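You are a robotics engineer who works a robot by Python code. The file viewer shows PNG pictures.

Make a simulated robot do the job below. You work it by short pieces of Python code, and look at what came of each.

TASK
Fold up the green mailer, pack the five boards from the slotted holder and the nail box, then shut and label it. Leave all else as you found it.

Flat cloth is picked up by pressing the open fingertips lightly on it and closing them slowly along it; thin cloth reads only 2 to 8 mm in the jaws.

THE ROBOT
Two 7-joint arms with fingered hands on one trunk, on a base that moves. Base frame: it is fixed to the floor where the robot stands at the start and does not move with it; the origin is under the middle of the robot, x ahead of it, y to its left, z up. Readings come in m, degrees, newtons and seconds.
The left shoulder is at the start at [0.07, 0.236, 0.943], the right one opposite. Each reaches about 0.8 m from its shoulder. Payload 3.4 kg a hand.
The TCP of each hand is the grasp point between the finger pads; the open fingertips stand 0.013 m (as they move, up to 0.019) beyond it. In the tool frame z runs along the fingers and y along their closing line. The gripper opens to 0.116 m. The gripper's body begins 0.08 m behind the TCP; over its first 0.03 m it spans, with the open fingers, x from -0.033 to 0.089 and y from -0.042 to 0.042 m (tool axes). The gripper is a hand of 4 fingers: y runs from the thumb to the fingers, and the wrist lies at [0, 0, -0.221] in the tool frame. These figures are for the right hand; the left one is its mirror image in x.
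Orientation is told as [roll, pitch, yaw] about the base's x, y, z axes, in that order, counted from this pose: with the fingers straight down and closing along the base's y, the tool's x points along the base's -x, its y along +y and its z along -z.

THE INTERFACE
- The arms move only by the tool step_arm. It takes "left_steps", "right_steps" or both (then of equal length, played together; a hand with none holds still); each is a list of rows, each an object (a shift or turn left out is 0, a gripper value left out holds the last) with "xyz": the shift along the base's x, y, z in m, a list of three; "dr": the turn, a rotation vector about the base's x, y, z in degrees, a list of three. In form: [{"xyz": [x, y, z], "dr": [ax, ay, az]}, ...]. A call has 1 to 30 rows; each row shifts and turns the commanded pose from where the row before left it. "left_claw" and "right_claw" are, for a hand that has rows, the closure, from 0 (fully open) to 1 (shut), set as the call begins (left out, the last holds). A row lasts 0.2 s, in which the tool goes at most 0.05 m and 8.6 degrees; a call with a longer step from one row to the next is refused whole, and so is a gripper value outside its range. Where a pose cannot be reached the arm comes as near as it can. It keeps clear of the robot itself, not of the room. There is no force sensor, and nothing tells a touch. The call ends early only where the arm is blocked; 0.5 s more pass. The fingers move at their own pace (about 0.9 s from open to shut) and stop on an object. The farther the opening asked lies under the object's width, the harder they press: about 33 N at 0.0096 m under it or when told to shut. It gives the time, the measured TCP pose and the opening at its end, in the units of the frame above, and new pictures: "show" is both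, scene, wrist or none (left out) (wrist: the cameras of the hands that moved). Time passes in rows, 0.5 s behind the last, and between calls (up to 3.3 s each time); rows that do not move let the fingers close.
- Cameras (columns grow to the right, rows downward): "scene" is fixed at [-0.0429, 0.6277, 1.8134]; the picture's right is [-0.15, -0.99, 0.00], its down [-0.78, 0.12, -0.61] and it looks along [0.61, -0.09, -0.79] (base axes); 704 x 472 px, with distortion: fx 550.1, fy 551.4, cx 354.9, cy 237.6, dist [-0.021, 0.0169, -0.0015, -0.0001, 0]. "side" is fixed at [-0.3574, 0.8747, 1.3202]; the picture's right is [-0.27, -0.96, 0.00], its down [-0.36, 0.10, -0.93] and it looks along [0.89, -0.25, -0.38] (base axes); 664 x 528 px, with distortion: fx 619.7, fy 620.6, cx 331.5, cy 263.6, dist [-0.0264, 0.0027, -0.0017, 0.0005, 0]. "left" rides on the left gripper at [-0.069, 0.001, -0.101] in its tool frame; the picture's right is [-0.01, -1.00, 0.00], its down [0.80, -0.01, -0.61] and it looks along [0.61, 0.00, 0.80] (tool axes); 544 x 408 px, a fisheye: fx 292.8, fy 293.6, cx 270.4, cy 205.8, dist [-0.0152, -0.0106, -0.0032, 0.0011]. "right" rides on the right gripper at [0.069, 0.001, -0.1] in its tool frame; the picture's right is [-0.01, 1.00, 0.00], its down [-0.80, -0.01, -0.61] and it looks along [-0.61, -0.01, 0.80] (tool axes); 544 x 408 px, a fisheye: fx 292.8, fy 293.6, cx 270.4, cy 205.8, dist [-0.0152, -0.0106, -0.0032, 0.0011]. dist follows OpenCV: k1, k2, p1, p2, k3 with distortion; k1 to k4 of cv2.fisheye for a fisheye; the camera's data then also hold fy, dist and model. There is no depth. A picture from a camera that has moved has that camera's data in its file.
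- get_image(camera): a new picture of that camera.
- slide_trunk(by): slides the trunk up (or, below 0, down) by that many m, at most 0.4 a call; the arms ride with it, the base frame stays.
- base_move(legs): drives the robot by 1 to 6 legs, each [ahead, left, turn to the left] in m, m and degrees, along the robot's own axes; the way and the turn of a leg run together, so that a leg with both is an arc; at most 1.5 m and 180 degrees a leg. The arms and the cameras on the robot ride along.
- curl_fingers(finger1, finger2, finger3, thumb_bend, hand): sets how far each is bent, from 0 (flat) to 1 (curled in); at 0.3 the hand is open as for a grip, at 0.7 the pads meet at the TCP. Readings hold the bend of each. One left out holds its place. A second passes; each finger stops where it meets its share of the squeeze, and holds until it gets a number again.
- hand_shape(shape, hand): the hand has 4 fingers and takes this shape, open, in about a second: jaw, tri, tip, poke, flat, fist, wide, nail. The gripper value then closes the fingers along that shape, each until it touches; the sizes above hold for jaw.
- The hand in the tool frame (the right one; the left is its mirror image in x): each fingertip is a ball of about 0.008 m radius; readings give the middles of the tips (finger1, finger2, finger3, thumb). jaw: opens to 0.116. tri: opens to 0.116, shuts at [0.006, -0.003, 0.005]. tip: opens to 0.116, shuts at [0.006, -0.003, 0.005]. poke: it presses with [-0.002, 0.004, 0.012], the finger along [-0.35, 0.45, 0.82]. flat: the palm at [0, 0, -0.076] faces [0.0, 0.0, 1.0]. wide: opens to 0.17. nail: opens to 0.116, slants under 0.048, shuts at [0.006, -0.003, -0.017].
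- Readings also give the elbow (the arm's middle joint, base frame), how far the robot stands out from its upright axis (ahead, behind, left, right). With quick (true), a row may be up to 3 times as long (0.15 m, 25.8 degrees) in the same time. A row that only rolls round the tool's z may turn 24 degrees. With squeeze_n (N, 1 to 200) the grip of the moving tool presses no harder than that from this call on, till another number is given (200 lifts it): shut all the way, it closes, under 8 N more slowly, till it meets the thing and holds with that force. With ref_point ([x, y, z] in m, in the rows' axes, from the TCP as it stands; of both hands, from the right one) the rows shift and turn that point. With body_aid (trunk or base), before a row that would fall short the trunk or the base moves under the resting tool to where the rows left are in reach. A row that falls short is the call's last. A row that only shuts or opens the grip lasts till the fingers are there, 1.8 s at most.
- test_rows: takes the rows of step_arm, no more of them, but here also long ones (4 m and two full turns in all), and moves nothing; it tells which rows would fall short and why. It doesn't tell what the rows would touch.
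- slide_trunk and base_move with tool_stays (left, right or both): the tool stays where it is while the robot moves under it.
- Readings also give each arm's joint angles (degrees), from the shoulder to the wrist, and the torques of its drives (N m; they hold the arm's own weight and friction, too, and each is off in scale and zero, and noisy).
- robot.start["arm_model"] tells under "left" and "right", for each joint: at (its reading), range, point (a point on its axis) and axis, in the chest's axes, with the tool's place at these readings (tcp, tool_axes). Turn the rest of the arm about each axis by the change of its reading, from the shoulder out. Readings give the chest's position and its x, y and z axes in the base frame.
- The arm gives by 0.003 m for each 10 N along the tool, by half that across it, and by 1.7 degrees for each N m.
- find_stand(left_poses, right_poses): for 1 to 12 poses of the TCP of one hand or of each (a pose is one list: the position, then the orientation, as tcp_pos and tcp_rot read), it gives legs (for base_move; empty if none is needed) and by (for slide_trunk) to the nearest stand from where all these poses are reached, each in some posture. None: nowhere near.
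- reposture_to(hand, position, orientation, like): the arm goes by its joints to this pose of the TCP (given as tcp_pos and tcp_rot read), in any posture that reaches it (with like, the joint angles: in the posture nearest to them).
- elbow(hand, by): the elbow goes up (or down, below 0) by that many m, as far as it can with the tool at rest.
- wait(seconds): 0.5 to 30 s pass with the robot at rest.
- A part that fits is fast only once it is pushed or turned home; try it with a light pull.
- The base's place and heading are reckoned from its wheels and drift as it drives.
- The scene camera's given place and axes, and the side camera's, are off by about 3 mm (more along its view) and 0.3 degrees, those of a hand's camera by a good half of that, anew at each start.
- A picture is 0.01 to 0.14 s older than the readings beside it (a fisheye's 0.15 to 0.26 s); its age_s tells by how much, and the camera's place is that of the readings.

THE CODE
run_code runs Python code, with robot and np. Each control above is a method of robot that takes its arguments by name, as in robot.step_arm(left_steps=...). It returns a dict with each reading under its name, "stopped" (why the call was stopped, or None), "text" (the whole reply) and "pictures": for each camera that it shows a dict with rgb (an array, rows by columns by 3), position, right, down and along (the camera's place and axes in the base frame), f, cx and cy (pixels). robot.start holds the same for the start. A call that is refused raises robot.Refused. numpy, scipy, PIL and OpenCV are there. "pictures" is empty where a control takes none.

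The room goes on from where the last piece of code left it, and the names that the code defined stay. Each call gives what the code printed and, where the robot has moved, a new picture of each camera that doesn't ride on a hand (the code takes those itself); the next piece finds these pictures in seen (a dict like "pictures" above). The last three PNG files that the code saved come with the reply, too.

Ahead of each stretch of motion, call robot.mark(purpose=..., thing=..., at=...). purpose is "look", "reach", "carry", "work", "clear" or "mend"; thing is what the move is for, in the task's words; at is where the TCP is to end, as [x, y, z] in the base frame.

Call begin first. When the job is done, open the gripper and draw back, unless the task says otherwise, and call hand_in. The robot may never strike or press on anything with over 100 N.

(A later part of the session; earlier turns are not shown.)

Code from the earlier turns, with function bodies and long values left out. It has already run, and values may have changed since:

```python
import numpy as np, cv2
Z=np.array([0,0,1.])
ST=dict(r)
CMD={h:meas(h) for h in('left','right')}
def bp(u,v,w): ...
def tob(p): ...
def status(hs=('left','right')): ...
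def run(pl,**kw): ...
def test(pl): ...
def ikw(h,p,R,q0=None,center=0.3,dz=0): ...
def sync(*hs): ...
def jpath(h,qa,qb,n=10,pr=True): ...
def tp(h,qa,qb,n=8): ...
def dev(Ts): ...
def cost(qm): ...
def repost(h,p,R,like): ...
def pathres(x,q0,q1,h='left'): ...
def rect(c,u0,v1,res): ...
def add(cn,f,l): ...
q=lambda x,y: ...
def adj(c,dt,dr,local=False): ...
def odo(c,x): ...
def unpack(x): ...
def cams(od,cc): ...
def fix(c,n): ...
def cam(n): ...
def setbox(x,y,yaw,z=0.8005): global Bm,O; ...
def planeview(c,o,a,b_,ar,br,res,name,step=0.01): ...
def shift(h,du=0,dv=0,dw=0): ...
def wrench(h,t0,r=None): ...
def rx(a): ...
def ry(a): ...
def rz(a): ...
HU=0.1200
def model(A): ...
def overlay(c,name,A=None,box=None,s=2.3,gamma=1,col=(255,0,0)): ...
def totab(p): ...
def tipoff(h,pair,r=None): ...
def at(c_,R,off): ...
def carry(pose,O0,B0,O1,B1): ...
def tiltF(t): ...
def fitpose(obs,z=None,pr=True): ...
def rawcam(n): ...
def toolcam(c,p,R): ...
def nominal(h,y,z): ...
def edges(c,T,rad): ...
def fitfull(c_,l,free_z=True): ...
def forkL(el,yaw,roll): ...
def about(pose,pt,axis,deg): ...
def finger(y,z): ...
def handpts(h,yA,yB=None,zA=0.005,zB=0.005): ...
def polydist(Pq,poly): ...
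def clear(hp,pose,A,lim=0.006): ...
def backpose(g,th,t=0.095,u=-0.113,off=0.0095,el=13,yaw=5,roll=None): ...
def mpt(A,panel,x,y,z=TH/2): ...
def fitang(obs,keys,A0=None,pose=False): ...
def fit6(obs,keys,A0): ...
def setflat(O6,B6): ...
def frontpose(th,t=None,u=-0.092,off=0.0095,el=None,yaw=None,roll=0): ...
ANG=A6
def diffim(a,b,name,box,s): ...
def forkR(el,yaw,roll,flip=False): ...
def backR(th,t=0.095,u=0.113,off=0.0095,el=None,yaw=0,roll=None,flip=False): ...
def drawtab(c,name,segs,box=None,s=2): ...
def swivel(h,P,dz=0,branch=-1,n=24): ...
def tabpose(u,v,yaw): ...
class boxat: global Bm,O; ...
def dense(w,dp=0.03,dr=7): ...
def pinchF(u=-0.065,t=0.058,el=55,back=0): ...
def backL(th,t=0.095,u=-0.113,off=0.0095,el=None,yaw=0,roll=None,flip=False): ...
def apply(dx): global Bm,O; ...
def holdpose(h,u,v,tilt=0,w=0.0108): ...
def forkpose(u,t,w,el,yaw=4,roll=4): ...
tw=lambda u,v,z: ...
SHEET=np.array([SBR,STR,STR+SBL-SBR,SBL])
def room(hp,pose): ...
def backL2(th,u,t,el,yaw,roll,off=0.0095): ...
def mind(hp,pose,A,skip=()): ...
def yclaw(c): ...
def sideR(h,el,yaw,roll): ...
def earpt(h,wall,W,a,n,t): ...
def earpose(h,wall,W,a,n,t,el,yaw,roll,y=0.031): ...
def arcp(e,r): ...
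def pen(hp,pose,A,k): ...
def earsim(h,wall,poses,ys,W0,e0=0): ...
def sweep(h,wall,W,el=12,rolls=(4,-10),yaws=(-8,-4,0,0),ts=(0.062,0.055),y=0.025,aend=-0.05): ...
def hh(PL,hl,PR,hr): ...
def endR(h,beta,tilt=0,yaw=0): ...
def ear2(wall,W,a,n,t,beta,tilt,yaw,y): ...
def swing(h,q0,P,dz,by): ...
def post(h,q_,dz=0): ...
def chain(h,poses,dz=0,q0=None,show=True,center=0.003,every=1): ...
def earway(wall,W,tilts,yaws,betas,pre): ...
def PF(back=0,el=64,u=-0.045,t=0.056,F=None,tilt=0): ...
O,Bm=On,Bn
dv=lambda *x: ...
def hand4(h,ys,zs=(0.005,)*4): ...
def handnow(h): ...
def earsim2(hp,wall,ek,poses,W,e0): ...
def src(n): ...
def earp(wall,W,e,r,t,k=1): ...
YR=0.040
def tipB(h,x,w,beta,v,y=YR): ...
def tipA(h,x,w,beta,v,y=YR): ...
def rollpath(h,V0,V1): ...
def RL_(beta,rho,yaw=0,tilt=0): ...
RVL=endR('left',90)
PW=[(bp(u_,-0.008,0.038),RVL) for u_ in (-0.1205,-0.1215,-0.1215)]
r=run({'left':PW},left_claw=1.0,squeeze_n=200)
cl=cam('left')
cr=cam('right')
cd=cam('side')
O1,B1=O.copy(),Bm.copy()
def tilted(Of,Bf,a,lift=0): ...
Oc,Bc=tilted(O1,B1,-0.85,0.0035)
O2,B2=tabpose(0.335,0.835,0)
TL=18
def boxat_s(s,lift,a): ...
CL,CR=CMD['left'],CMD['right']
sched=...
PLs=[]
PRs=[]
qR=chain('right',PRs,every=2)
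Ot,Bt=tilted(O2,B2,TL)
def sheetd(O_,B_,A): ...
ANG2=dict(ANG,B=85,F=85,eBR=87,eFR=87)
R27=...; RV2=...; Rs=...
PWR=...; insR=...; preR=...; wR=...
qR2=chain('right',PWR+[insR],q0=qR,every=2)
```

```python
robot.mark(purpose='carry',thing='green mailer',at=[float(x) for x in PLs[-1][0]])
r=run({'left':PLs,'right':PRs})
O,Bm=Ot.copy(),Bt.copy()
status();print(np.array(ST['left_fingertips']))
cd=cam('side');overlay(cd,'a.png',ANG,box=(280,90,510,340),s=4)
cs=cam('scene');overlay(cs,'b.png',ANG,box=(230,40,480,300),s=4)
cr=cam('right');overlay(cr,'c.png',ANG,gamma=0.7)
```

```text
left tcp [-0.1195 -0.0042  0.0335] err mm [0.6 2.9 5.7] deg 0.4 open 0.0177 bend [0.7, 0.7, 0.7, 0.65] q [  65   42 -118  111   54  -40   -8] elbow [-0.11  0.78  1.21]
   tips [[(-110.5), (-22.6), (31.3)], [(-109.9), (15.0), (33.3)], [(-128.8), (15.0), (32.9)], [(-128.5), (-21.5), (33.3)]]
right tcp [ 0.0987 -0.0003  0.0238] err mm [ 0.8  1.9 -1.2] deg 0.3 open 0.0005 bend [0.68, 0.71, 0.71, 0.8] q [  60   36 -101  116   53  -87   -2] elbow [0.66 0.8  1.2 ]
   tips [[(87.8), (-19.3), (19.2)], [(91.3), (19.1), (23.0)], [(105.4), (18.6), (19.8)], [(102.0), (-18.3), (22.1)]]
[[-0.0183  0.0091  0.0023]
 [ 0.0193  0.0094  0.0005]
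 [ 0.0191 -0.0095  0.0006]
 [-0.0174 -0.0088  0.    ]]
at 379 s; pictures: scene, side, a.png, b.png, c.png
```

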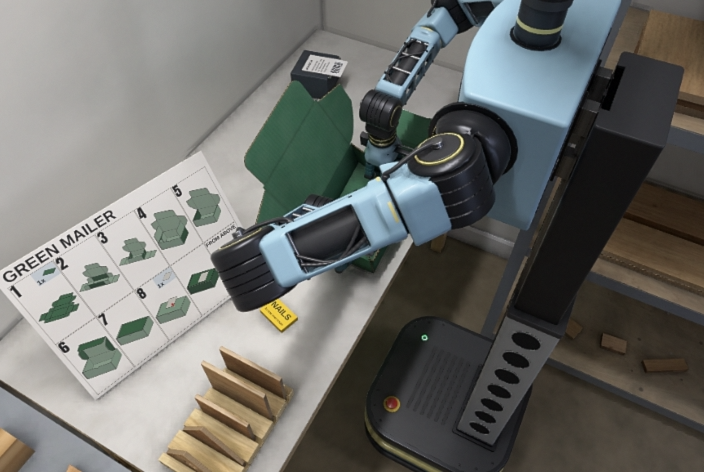

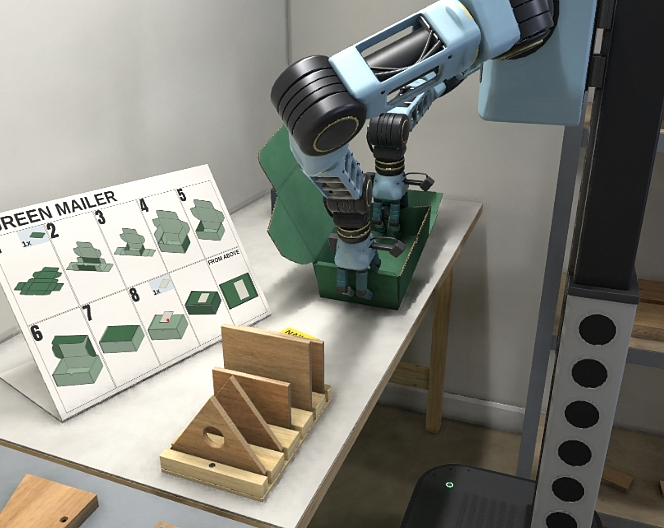

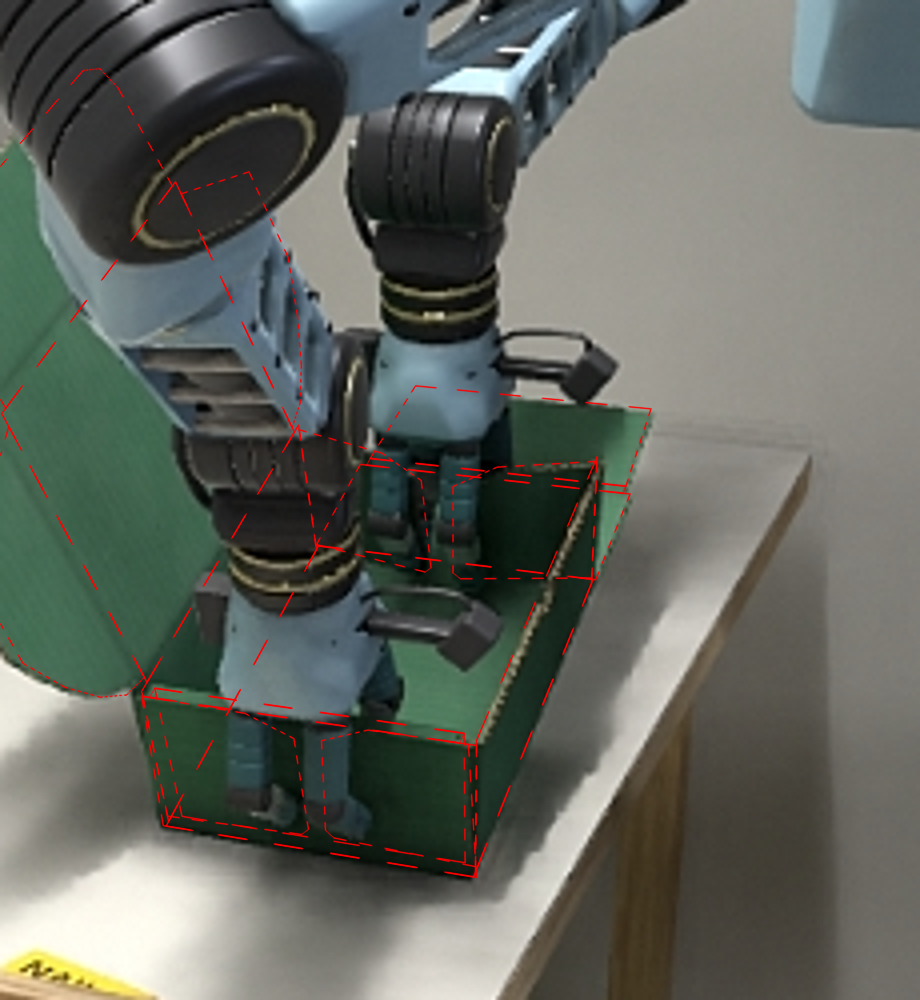

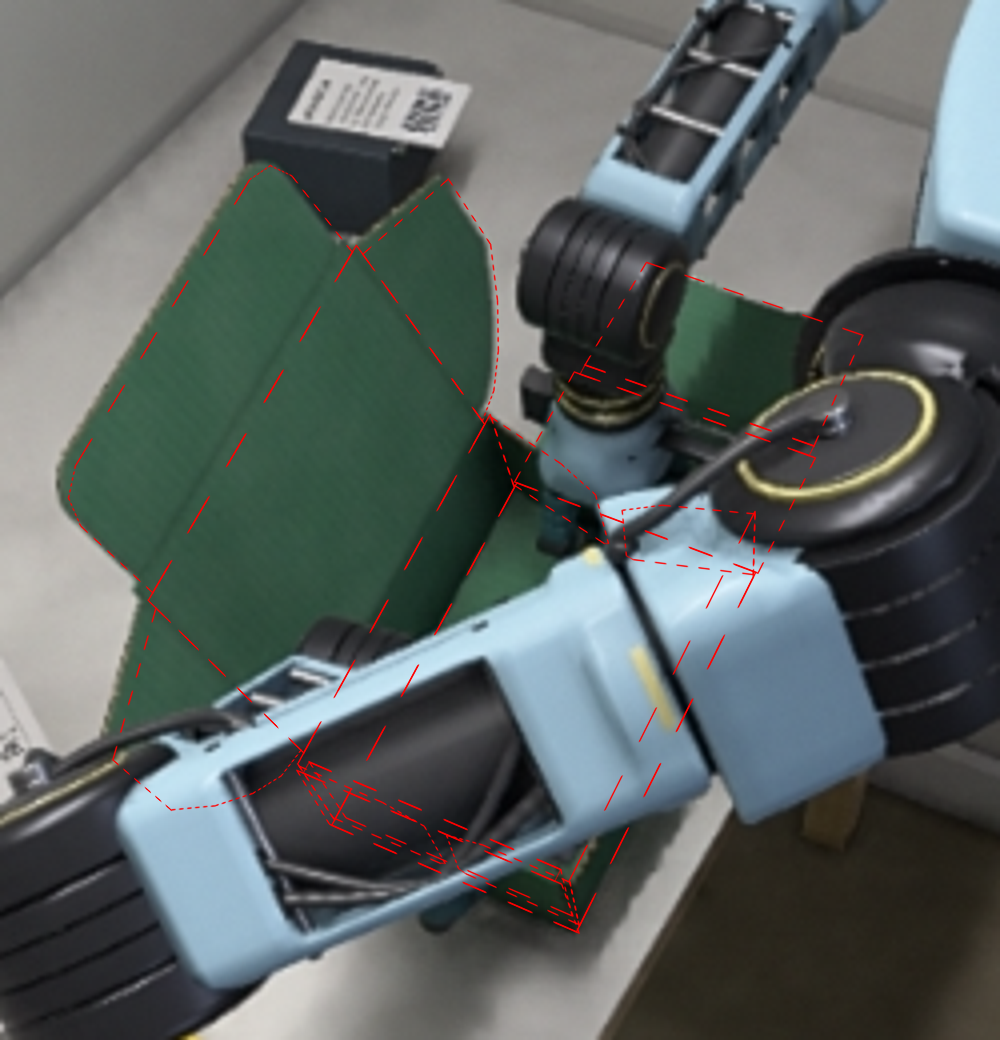

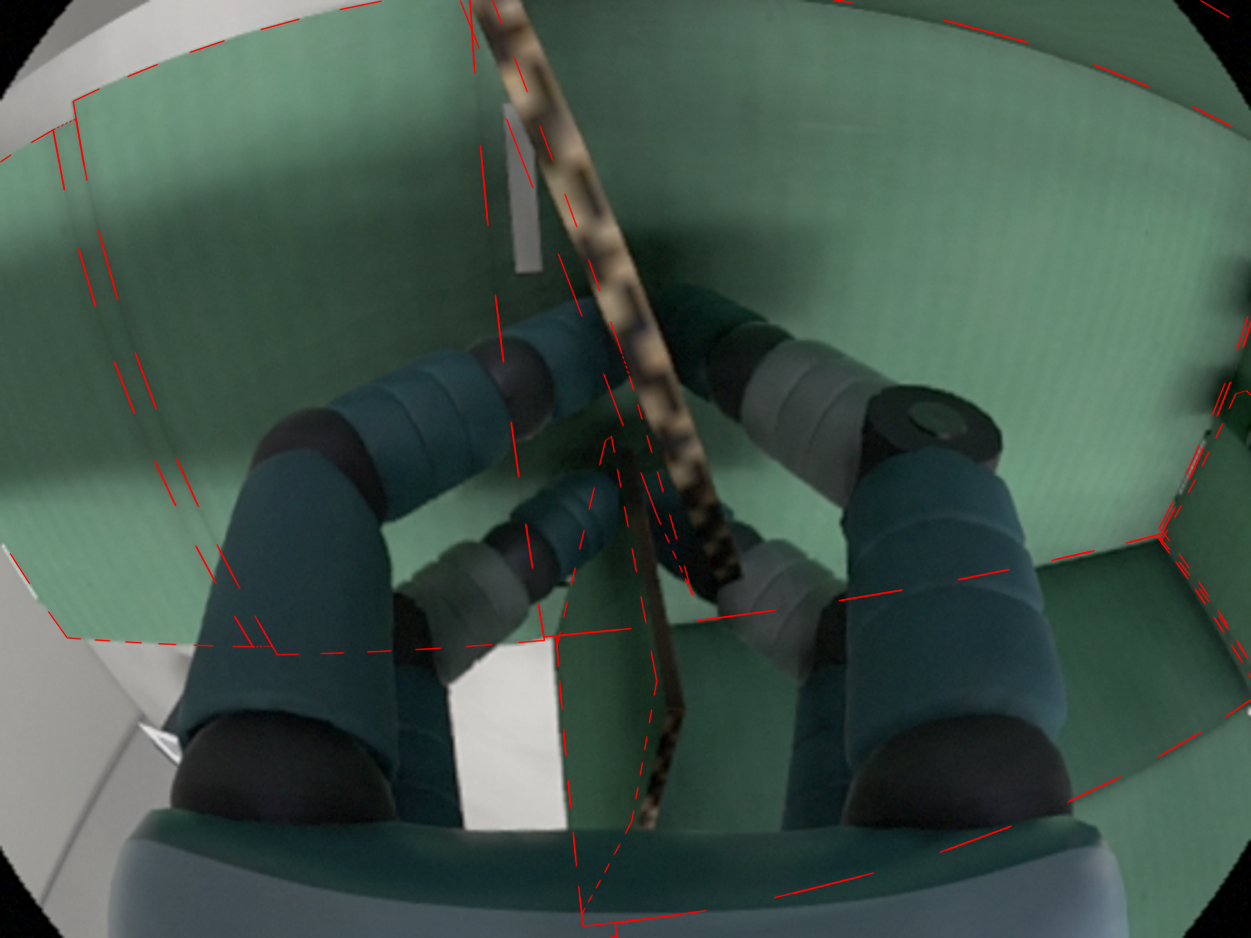

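```python
wR[0]=CMD['right']
PWR=[shift('right',0.004,0,0.004)]+dense([shift('right',0.004,0,0.004)]+wR[1:],0.035,7)
test({'right':PWR+[insR]})
print(len(PWR))
```

```text
every row is in reach
right fingertips at the last pose, as now bent (base frame): [[0.973, 0.279, 0.866], [1.0, 0.306, 0.865], [1.004, 0.303, 0.852], [0.982, 0.273, 0.856]]
14
at 379 s; pictures: scene, side
```

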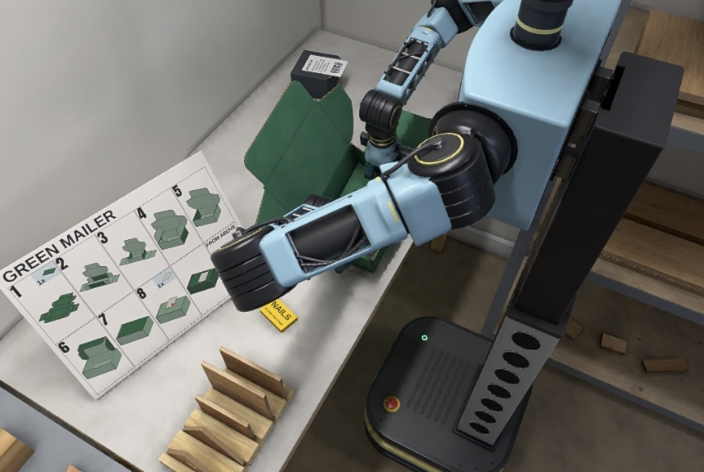

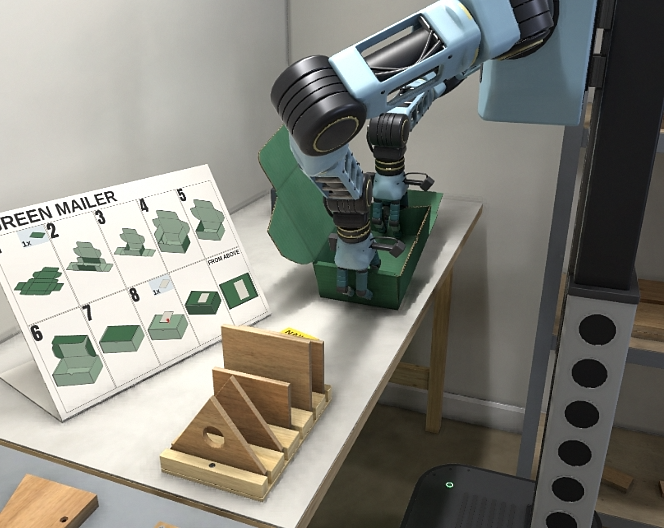

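```python
robot.mark(purpose='reach',thing='right side panel of the green mailer',at=[float(x) for x in preR[0]])
r=run({'right':PWR},right_claw=0.45)
status();print(post('right',ST['right_joint angles']))
ANG=dict(ANG2)
cd=cam('side');overlay(cd,'a.png',ANG,box=(280,90,510,340),s=4)
cl=cam('left');overlay(cl,'b.png',ANG,gamma=0.7)
cr=cam('right');overlay(cr,'c.png',ANG,gamma=0.7)
```

```text
left tcp [-0.1177 -0.0048  0.0336] err mm [2.4 2.3 5.7] deg 0.4 open 0.0185 bend [0.7, 0.71, 0.7, 0.65] q [  65   42 -118  111   54  -40   -8] elbow [-0.12  0.78  1.22]
   tips [[(-108.8), (-23.8), (33.2)], [(-108.1), (14.4), (33.3)], [(-127.0), (14.4), (33.0)], [(-126.6), (-22.1), (33.4)]]
right tcp [ 0.3342 -0.0002 -0.0647] err mm [ 1.  -0.2 -0. ] deg 0.2 open 0.064 bend [0.48, 0.48, 0.48, 0.48] q [  35   69  -90   57  165  -80 -145] elbow [0.77 0.67 1.22]
   tips [[(323.7), (-19.1), (-26.2)], [(323.5), (18.7), (-27.0)], [(335.5), (19.0), (-104.6)], [(335.9), (-19.1), (-105.0)]]
48
at 383 s; pictures: scene, side, a.png, b.png, c.png
```

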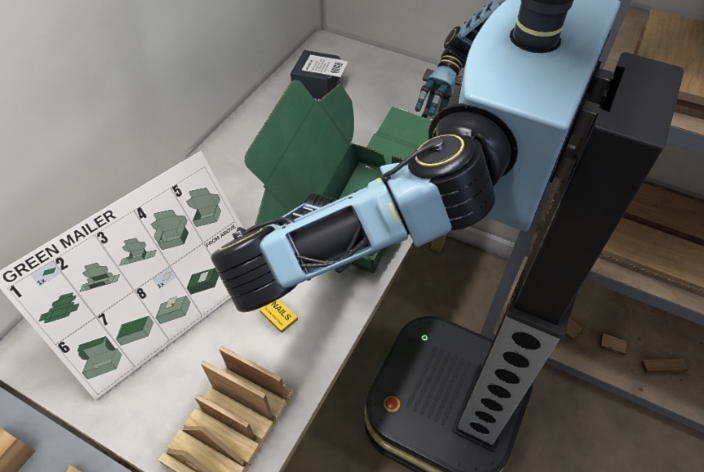

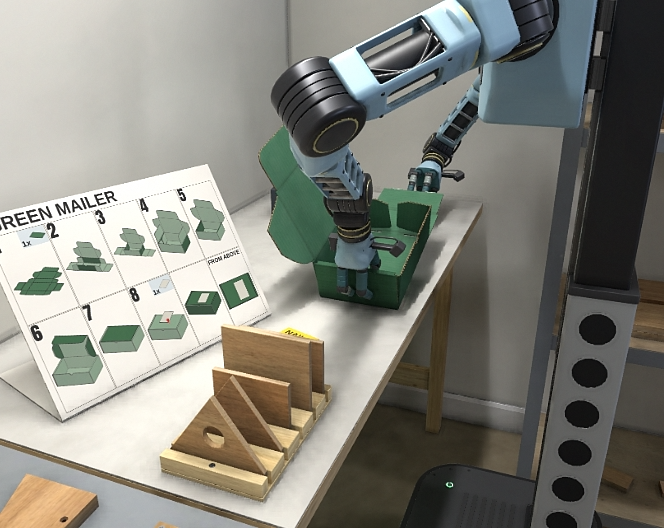

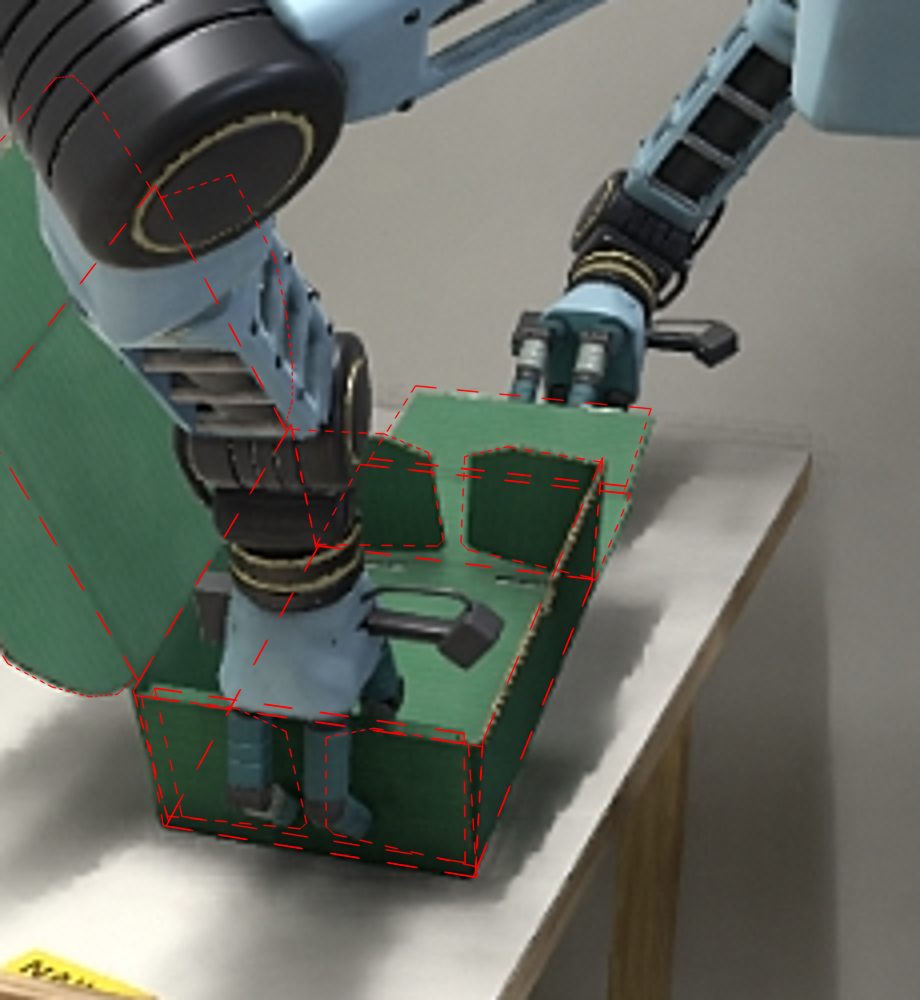

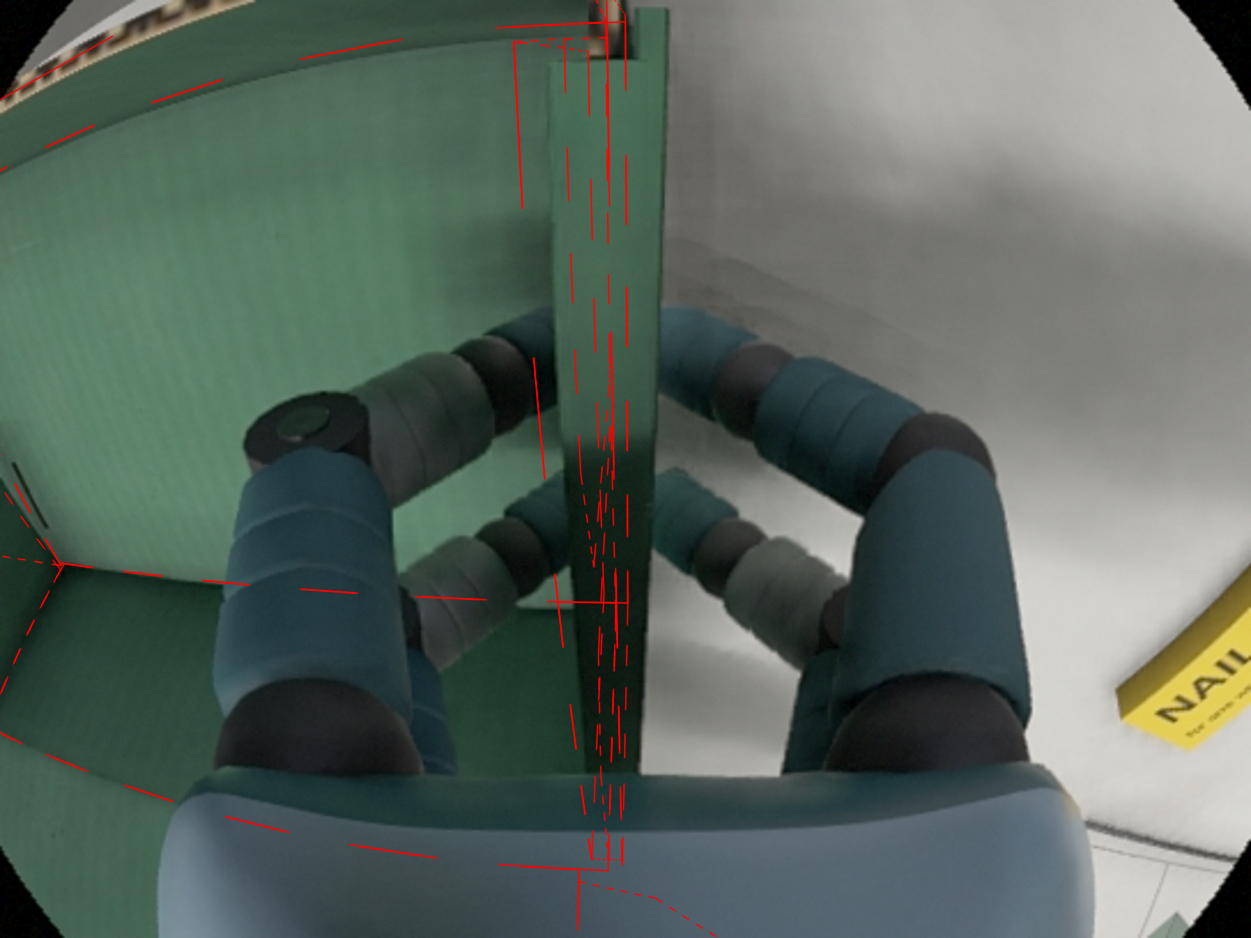

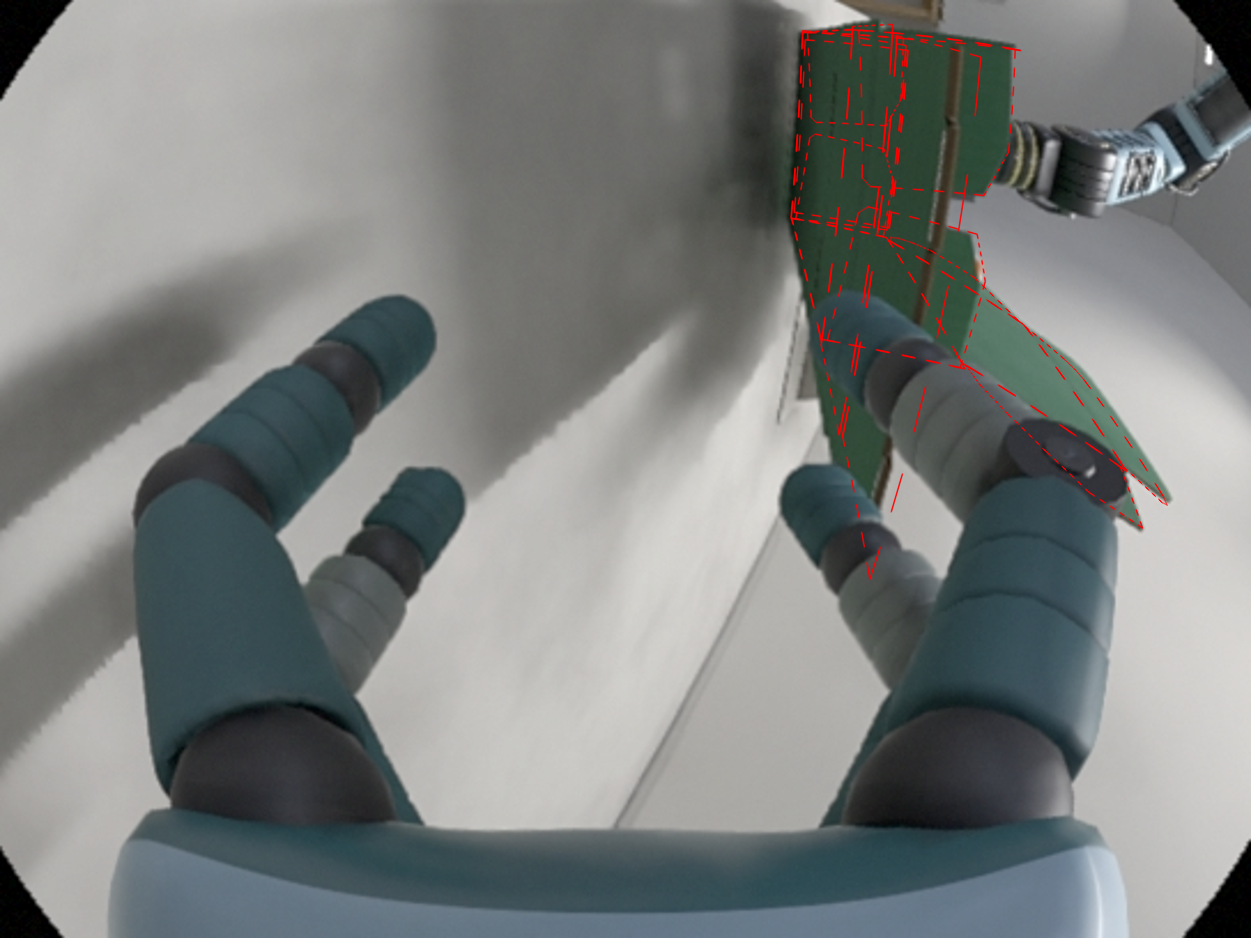

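```python
sync('right')
off=np.array([0,YR,0.005])
insR=at((0.260,0,-0.028),R27,off)
PRs=dense([CMD['right'],insR],0.024,7);PLs=[CMD['left']]*len(PRs)
with boxat(O2,B2):
    b0=tob(insR[0]+R27@off);b0=np.array([HU-b0[0],b0[2]]);print(b0)
    for i,a_ in enumerate((16.5,14,11,8,5,2.5,0.8,0)):
        f=1-a_/18;b=b0+(np.array([-0.079,0.101])-b0)*f+np.array([0,0.006*np.sin(np.pi*f)])
        PRs.append(tipB('right',b[0],b[1],27-3*f,0));Ot_,Bt_=tilted(O2,B2,a_,-0.007);PLs.append(carry(CL,Oc,Bc,Ot_,Bt_))
        Ot_,Bt_=tilted(O2,B2,a_);pb=Bt_.T@(bp(HU-b[0],0,b[1])-Ot_);print(a_,round(np.hypot(pb[0]-HU,pb[2]),3),round(np.degrees(np.arctan2(pb[2],pb[0]-HU))),end=' | ')
    rest=dense([PRs[-1],tipB('right',-0.046,0.120,23,0),tipB('right',-0.012,0.128,23,0)]+[tipA('right',-0.0095,0.053,b,0) for b in (24,31,38)],0.022,6)
PRs+=rest;PLs+=[PLs[-1]]*len(rest)
print(len(PRs))
robot.mark(purpose='work',thing='right outer wall of the green mailer',at=[float(x) for x in PRs[-1][0]])
r=run({'left':PLs,'right':PRs})
O,Bm=O2.copy(),B2.copy()
status()
ANG.update(oR=90,sR=29,iR=29,eFR=90,eBR=90)
cd=cam('side');overlay(cd,'a.png',ANG,box=(280,90,510,340),s=4)
cs=cam('scene');overlay(cs,'b.png',ANG,box=(280,80,480,280),s=5,gamma=0.7)
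cr=cam('right');overlay(cr,'c.png',ANG,gamma=0.7)
```

```text
[-0.13    0.0912]
16.5 0.138 -6 | 14 0.132 3 | 11 0.127 14 | 8 0.125 26 | 5 0.125 36 | 2.5 0.126 44 | 0.8 0.127 50 | 0 0.128 52 | 19
left tcp [-0.1168 -0.0042  0.0335] err mm [1.1 2.8 5.9] deg 0.5 open 0.0192 bend [0.71, 0.71, 0.7, 0.65] q [  66   27 -117  106   55  -62    2] elbow [-0.05  0.82  1.21]
   tips [[(-107.9), (-23.2), (33.1)], [(-108.6), (14.8), (33.6)], [(-127.3), (14.9), (32.6)], [(-127.5), (-22.4), (33.7)]]
right tcp [0.1096 0.0009 0.0887] err mm [0.8 0.9 1.1] deg 0.2 open 0.0643 bend [0.48, 0.48, 0.48, 0.48] q [ 20  69 -67 106 121 -37 -98] elbow [0.77 0.65 1.21]
   tips [[(82.9), (-18.7), (116.7)], [(80.7), (19.1), (117.8)], [(130.1), (20.3), (54.5)], [(130.8), (-17.8), (54.3)]]
at 387 s; pictures: scene, side, a.png, b.png, c.png
```

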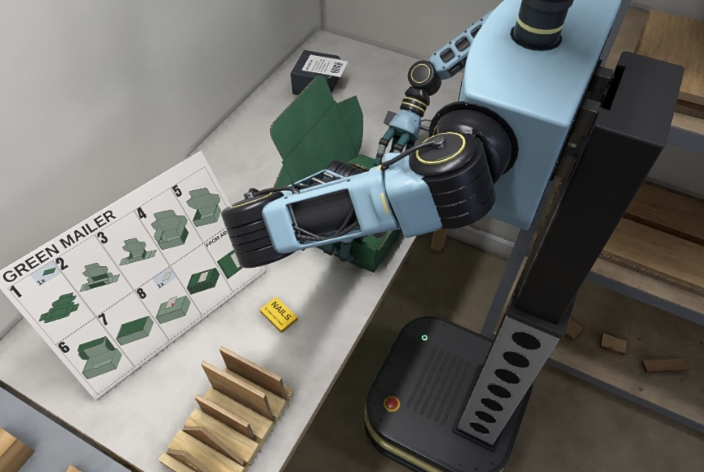

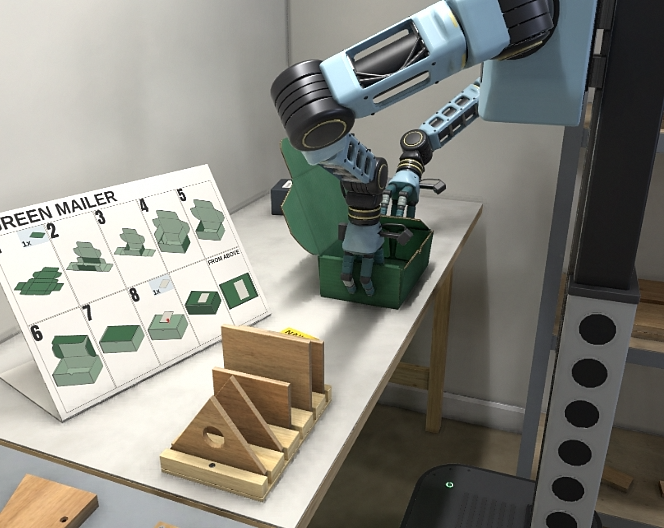

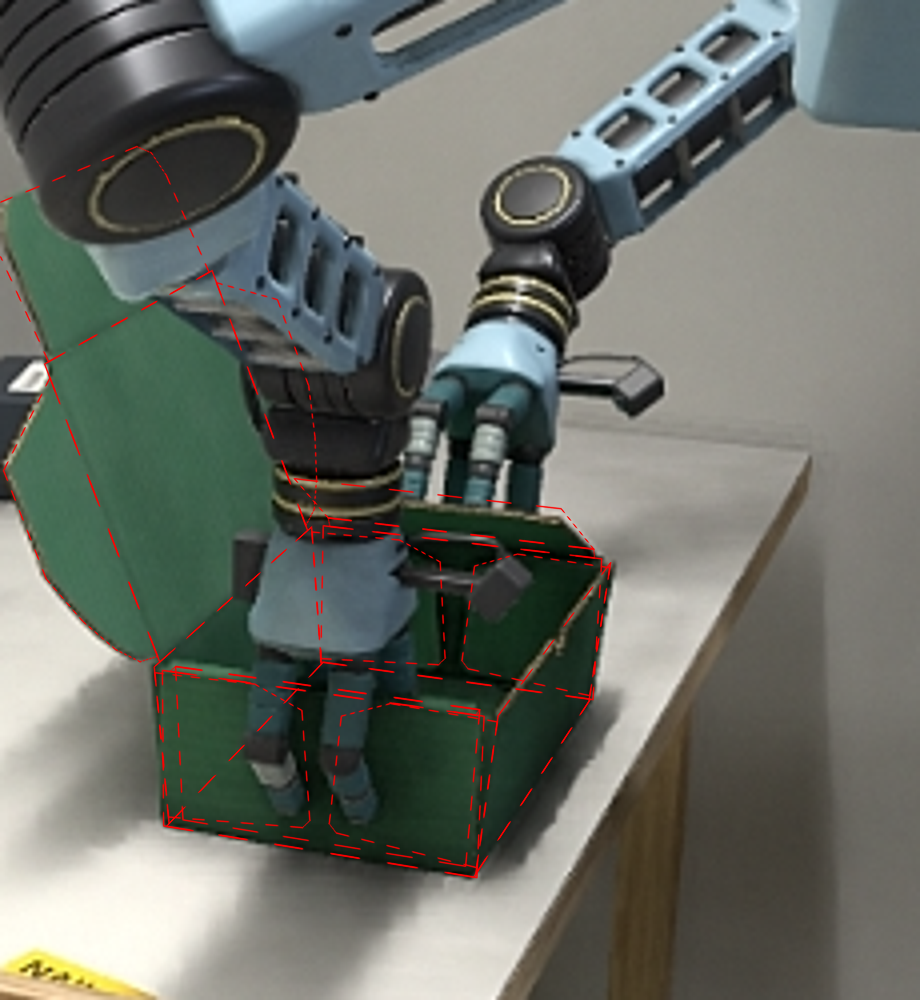

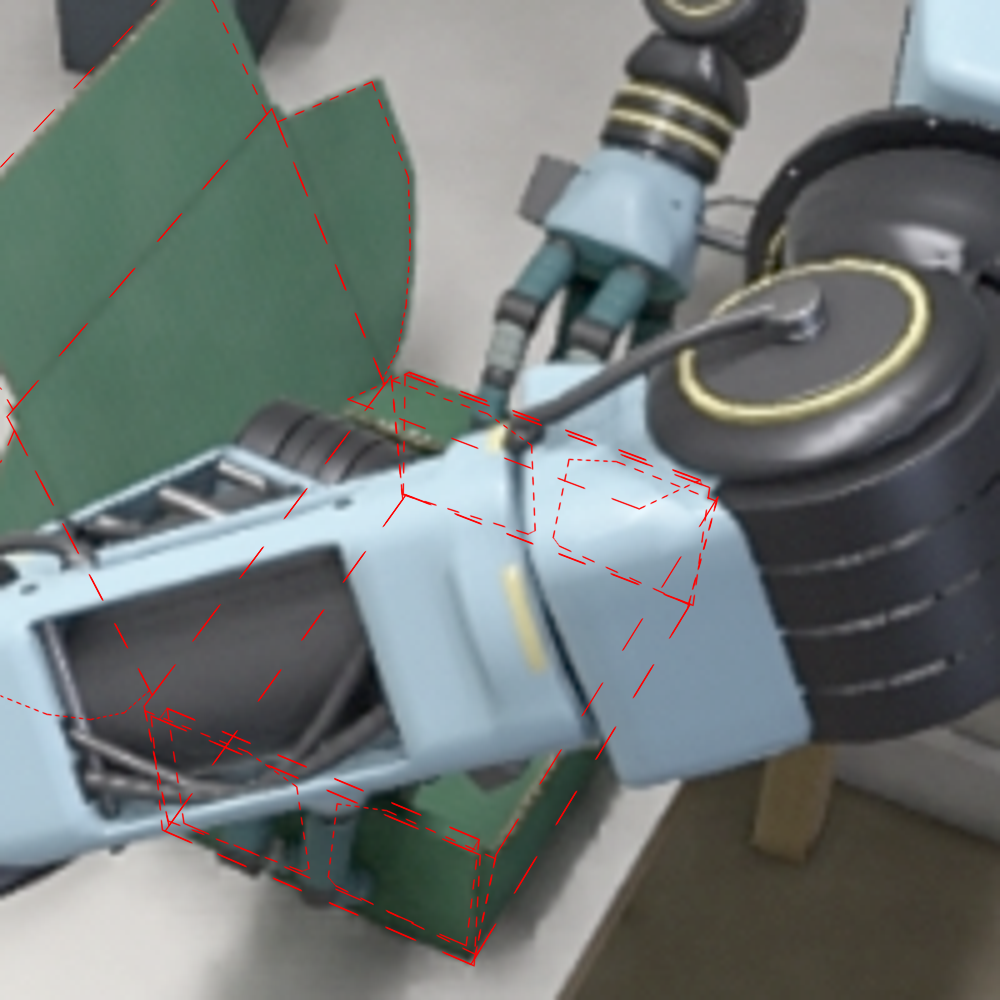

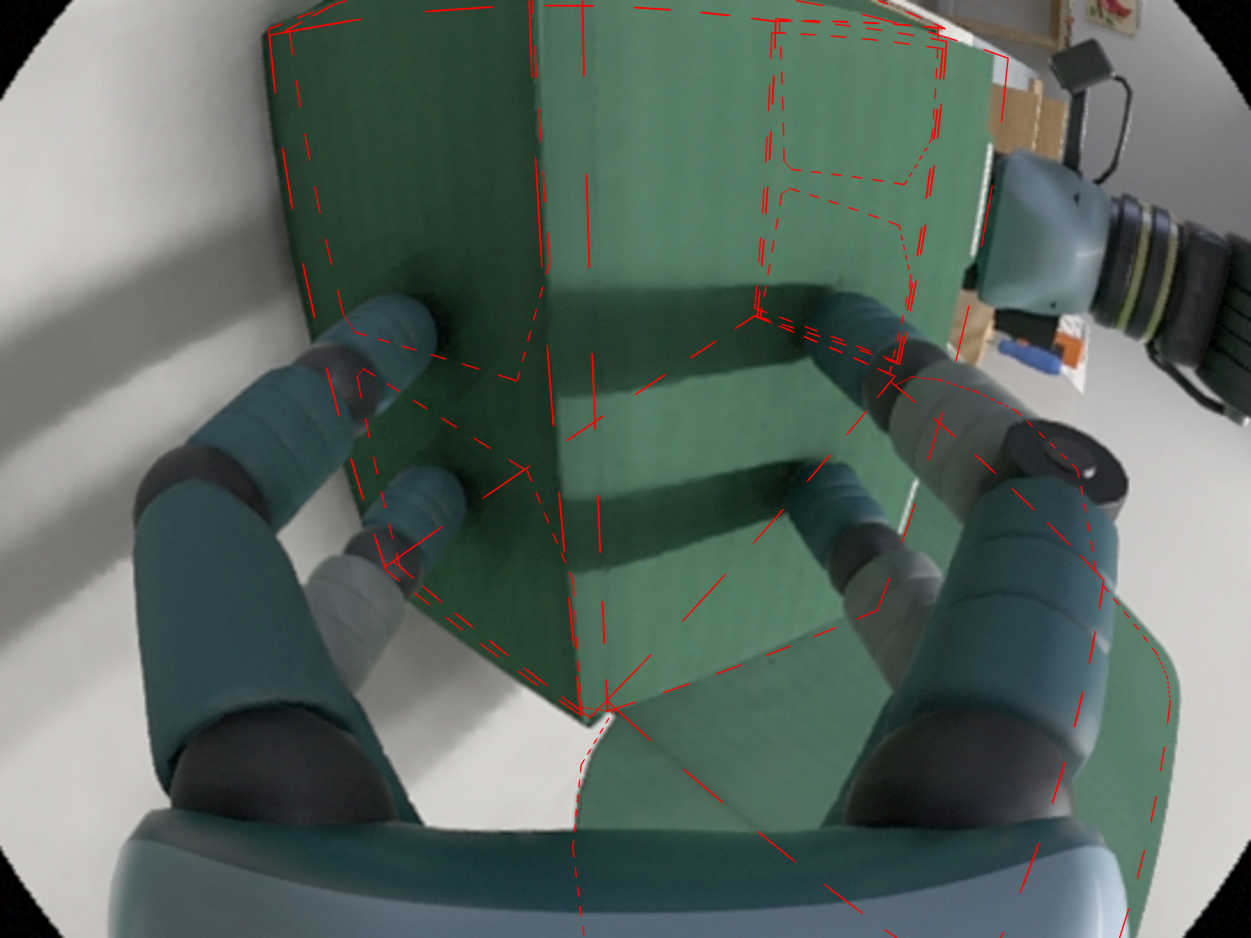

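```python
PW=[tipA('right',-0.0098,w_,b,0) for b,w_ in ((43,.052),(48,.052),(53,.052),(58,.052),(63,.052),(69,.052),(76,.052),(83,.052),(90,.051))]
chain('right',PW+[(bp(0.1165,0,0.038),endR('right',90))],every=2)
test({'right':PW})
overlay(cd,'a.png',False,box=(370,205,445,275),s=13,gamma=0.45)
cl=cam('left');overlay(cl,'b.png',ANG,box=(0,100,200,400),s=4,gamma=0.5)
```

```text
[0.103 0.    0.082] [ 28  68 -75 112  97 -35 -71] 0.0 elbow [0.77 0.66 1.21] wrist [0.59 0.83 1.05] shelf 46
   [0.099 0.    0.077] [ 33  66 -78 117  75 -41 -48] 0.0 elbow [0.77 0.67 1.21] wrist [0.55 0.83 1.07] shelf 49
   [0.094 0.    0.071] [ 36  60 -80 119  59 -53 -31] 0.0 elbow [0.75 0.69 1.19] wrist [0.51 0.83 1.08] shelf 53
   [0.091 0.    0.062] [ 39  50 -83 117  48 -71 -20] 0.0 elbow [0.72 0.72 1.17] wrist [0.45 0.83 1.08] shelf 59
   [0.116 0.    0.038] [ 39  48 -85 113  45 -74 -19] 0.0 elbow [0.72 0.72 1.16] wrist [0.45 0.83 1.06] shelf 63
every row is in reach
right fingertips at the last pose, as now bent (base frame): [[0.805, 0.409, 0.852], [0.826, 0.441, 0.851], [0.89, 0.391, 0.851], [0.867, 0.361, 0.851]]
at 387 s; pictures: scene, side, a.png, b.png
```

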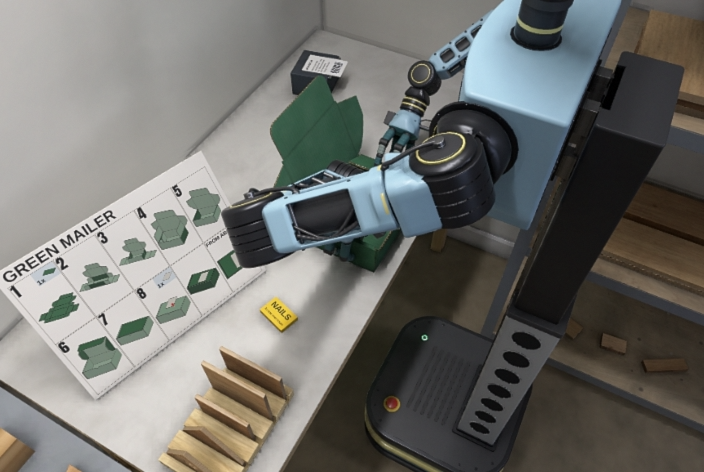

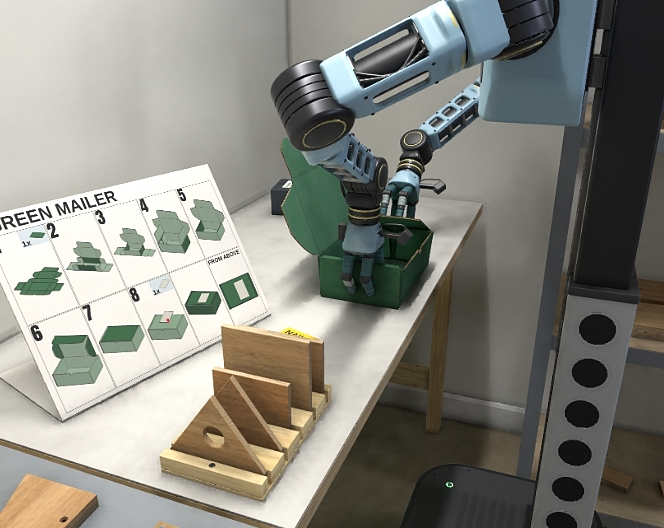

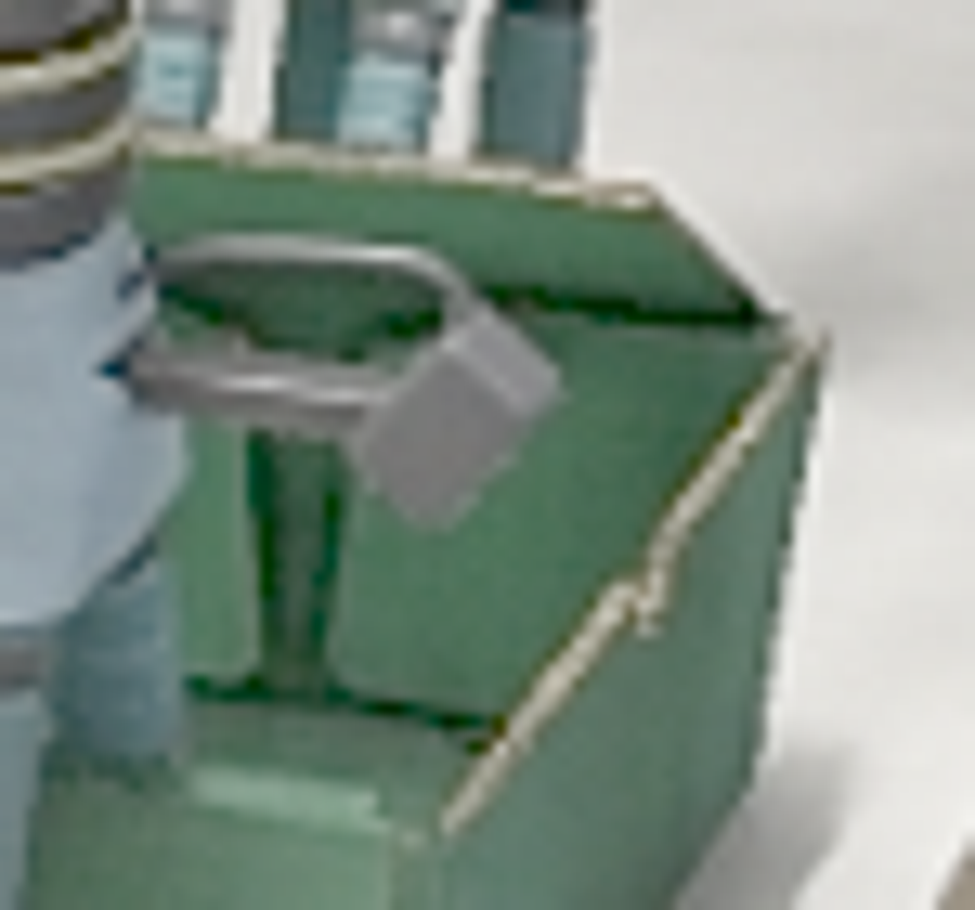

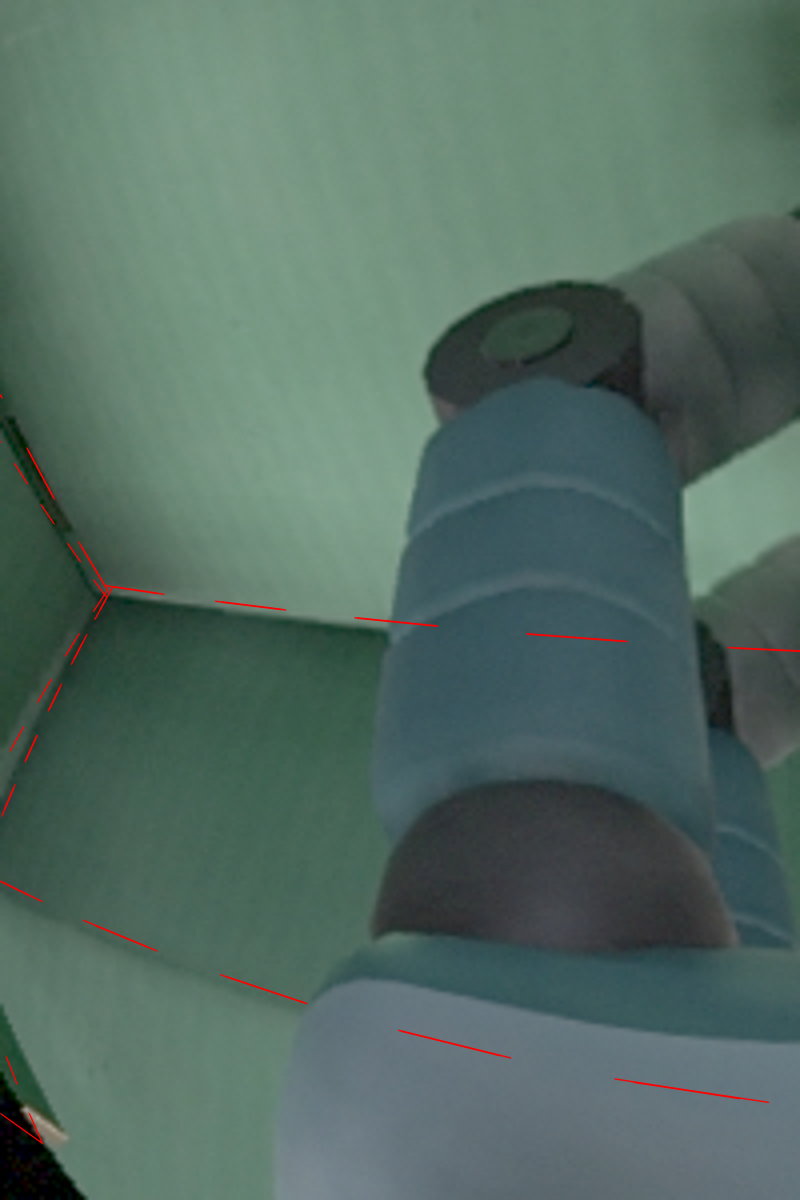

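```python
robot.mark(purpose='work',thing='right inner wall of the green mailer',at=[float(x) for x in PW[-1][0]])
r=run({'right':PW})
status()
ANG.update(sR=63,iR=63)
cr=cam('right');overlay(cr,'c.png',ANG,gamma=0.7)
cd=cam('side');overlay(cd,'a.png',False,box=(340,180,450,290),s=9,gamma=0.55)
```

```text
left tcp [-0.1168 -0.0043  0.0334] err mm [1.1 2.8 5.8] deg 0.5 open 0.0192 bend [0.71, 0.71, 0.7, 0.65] q [  66   27 -117  107   55  -62    2] elbow [-0.05  0.82  1.21]
   tips [[(-108.0), (-23.3), (33.0)], [(-108.7), (14.7), (33.5)], [(-127.4), (14.8), (32.5)], [(-127.6), (-22.4), (33.6)]]
right tcp [0.0898 0.0016 0.0577] err mm [0.  1.6 1.7] deg 0.2 open 0.0651 bend [0.48, 0.48, 0.48, 0.47] q [ 40  45 -84 115  45 -78 -16] elbow [0.7  0.73 1.16]
   tips [[(48.8), (-17.7), (53.2)], [(50.4), (21.0), (53.3)], [(130.0), (20.7), (52.7)], [(129.9), (-17.3), (53.3)]]
at 389 s; pictures: scene, side, c.png, a.png
```

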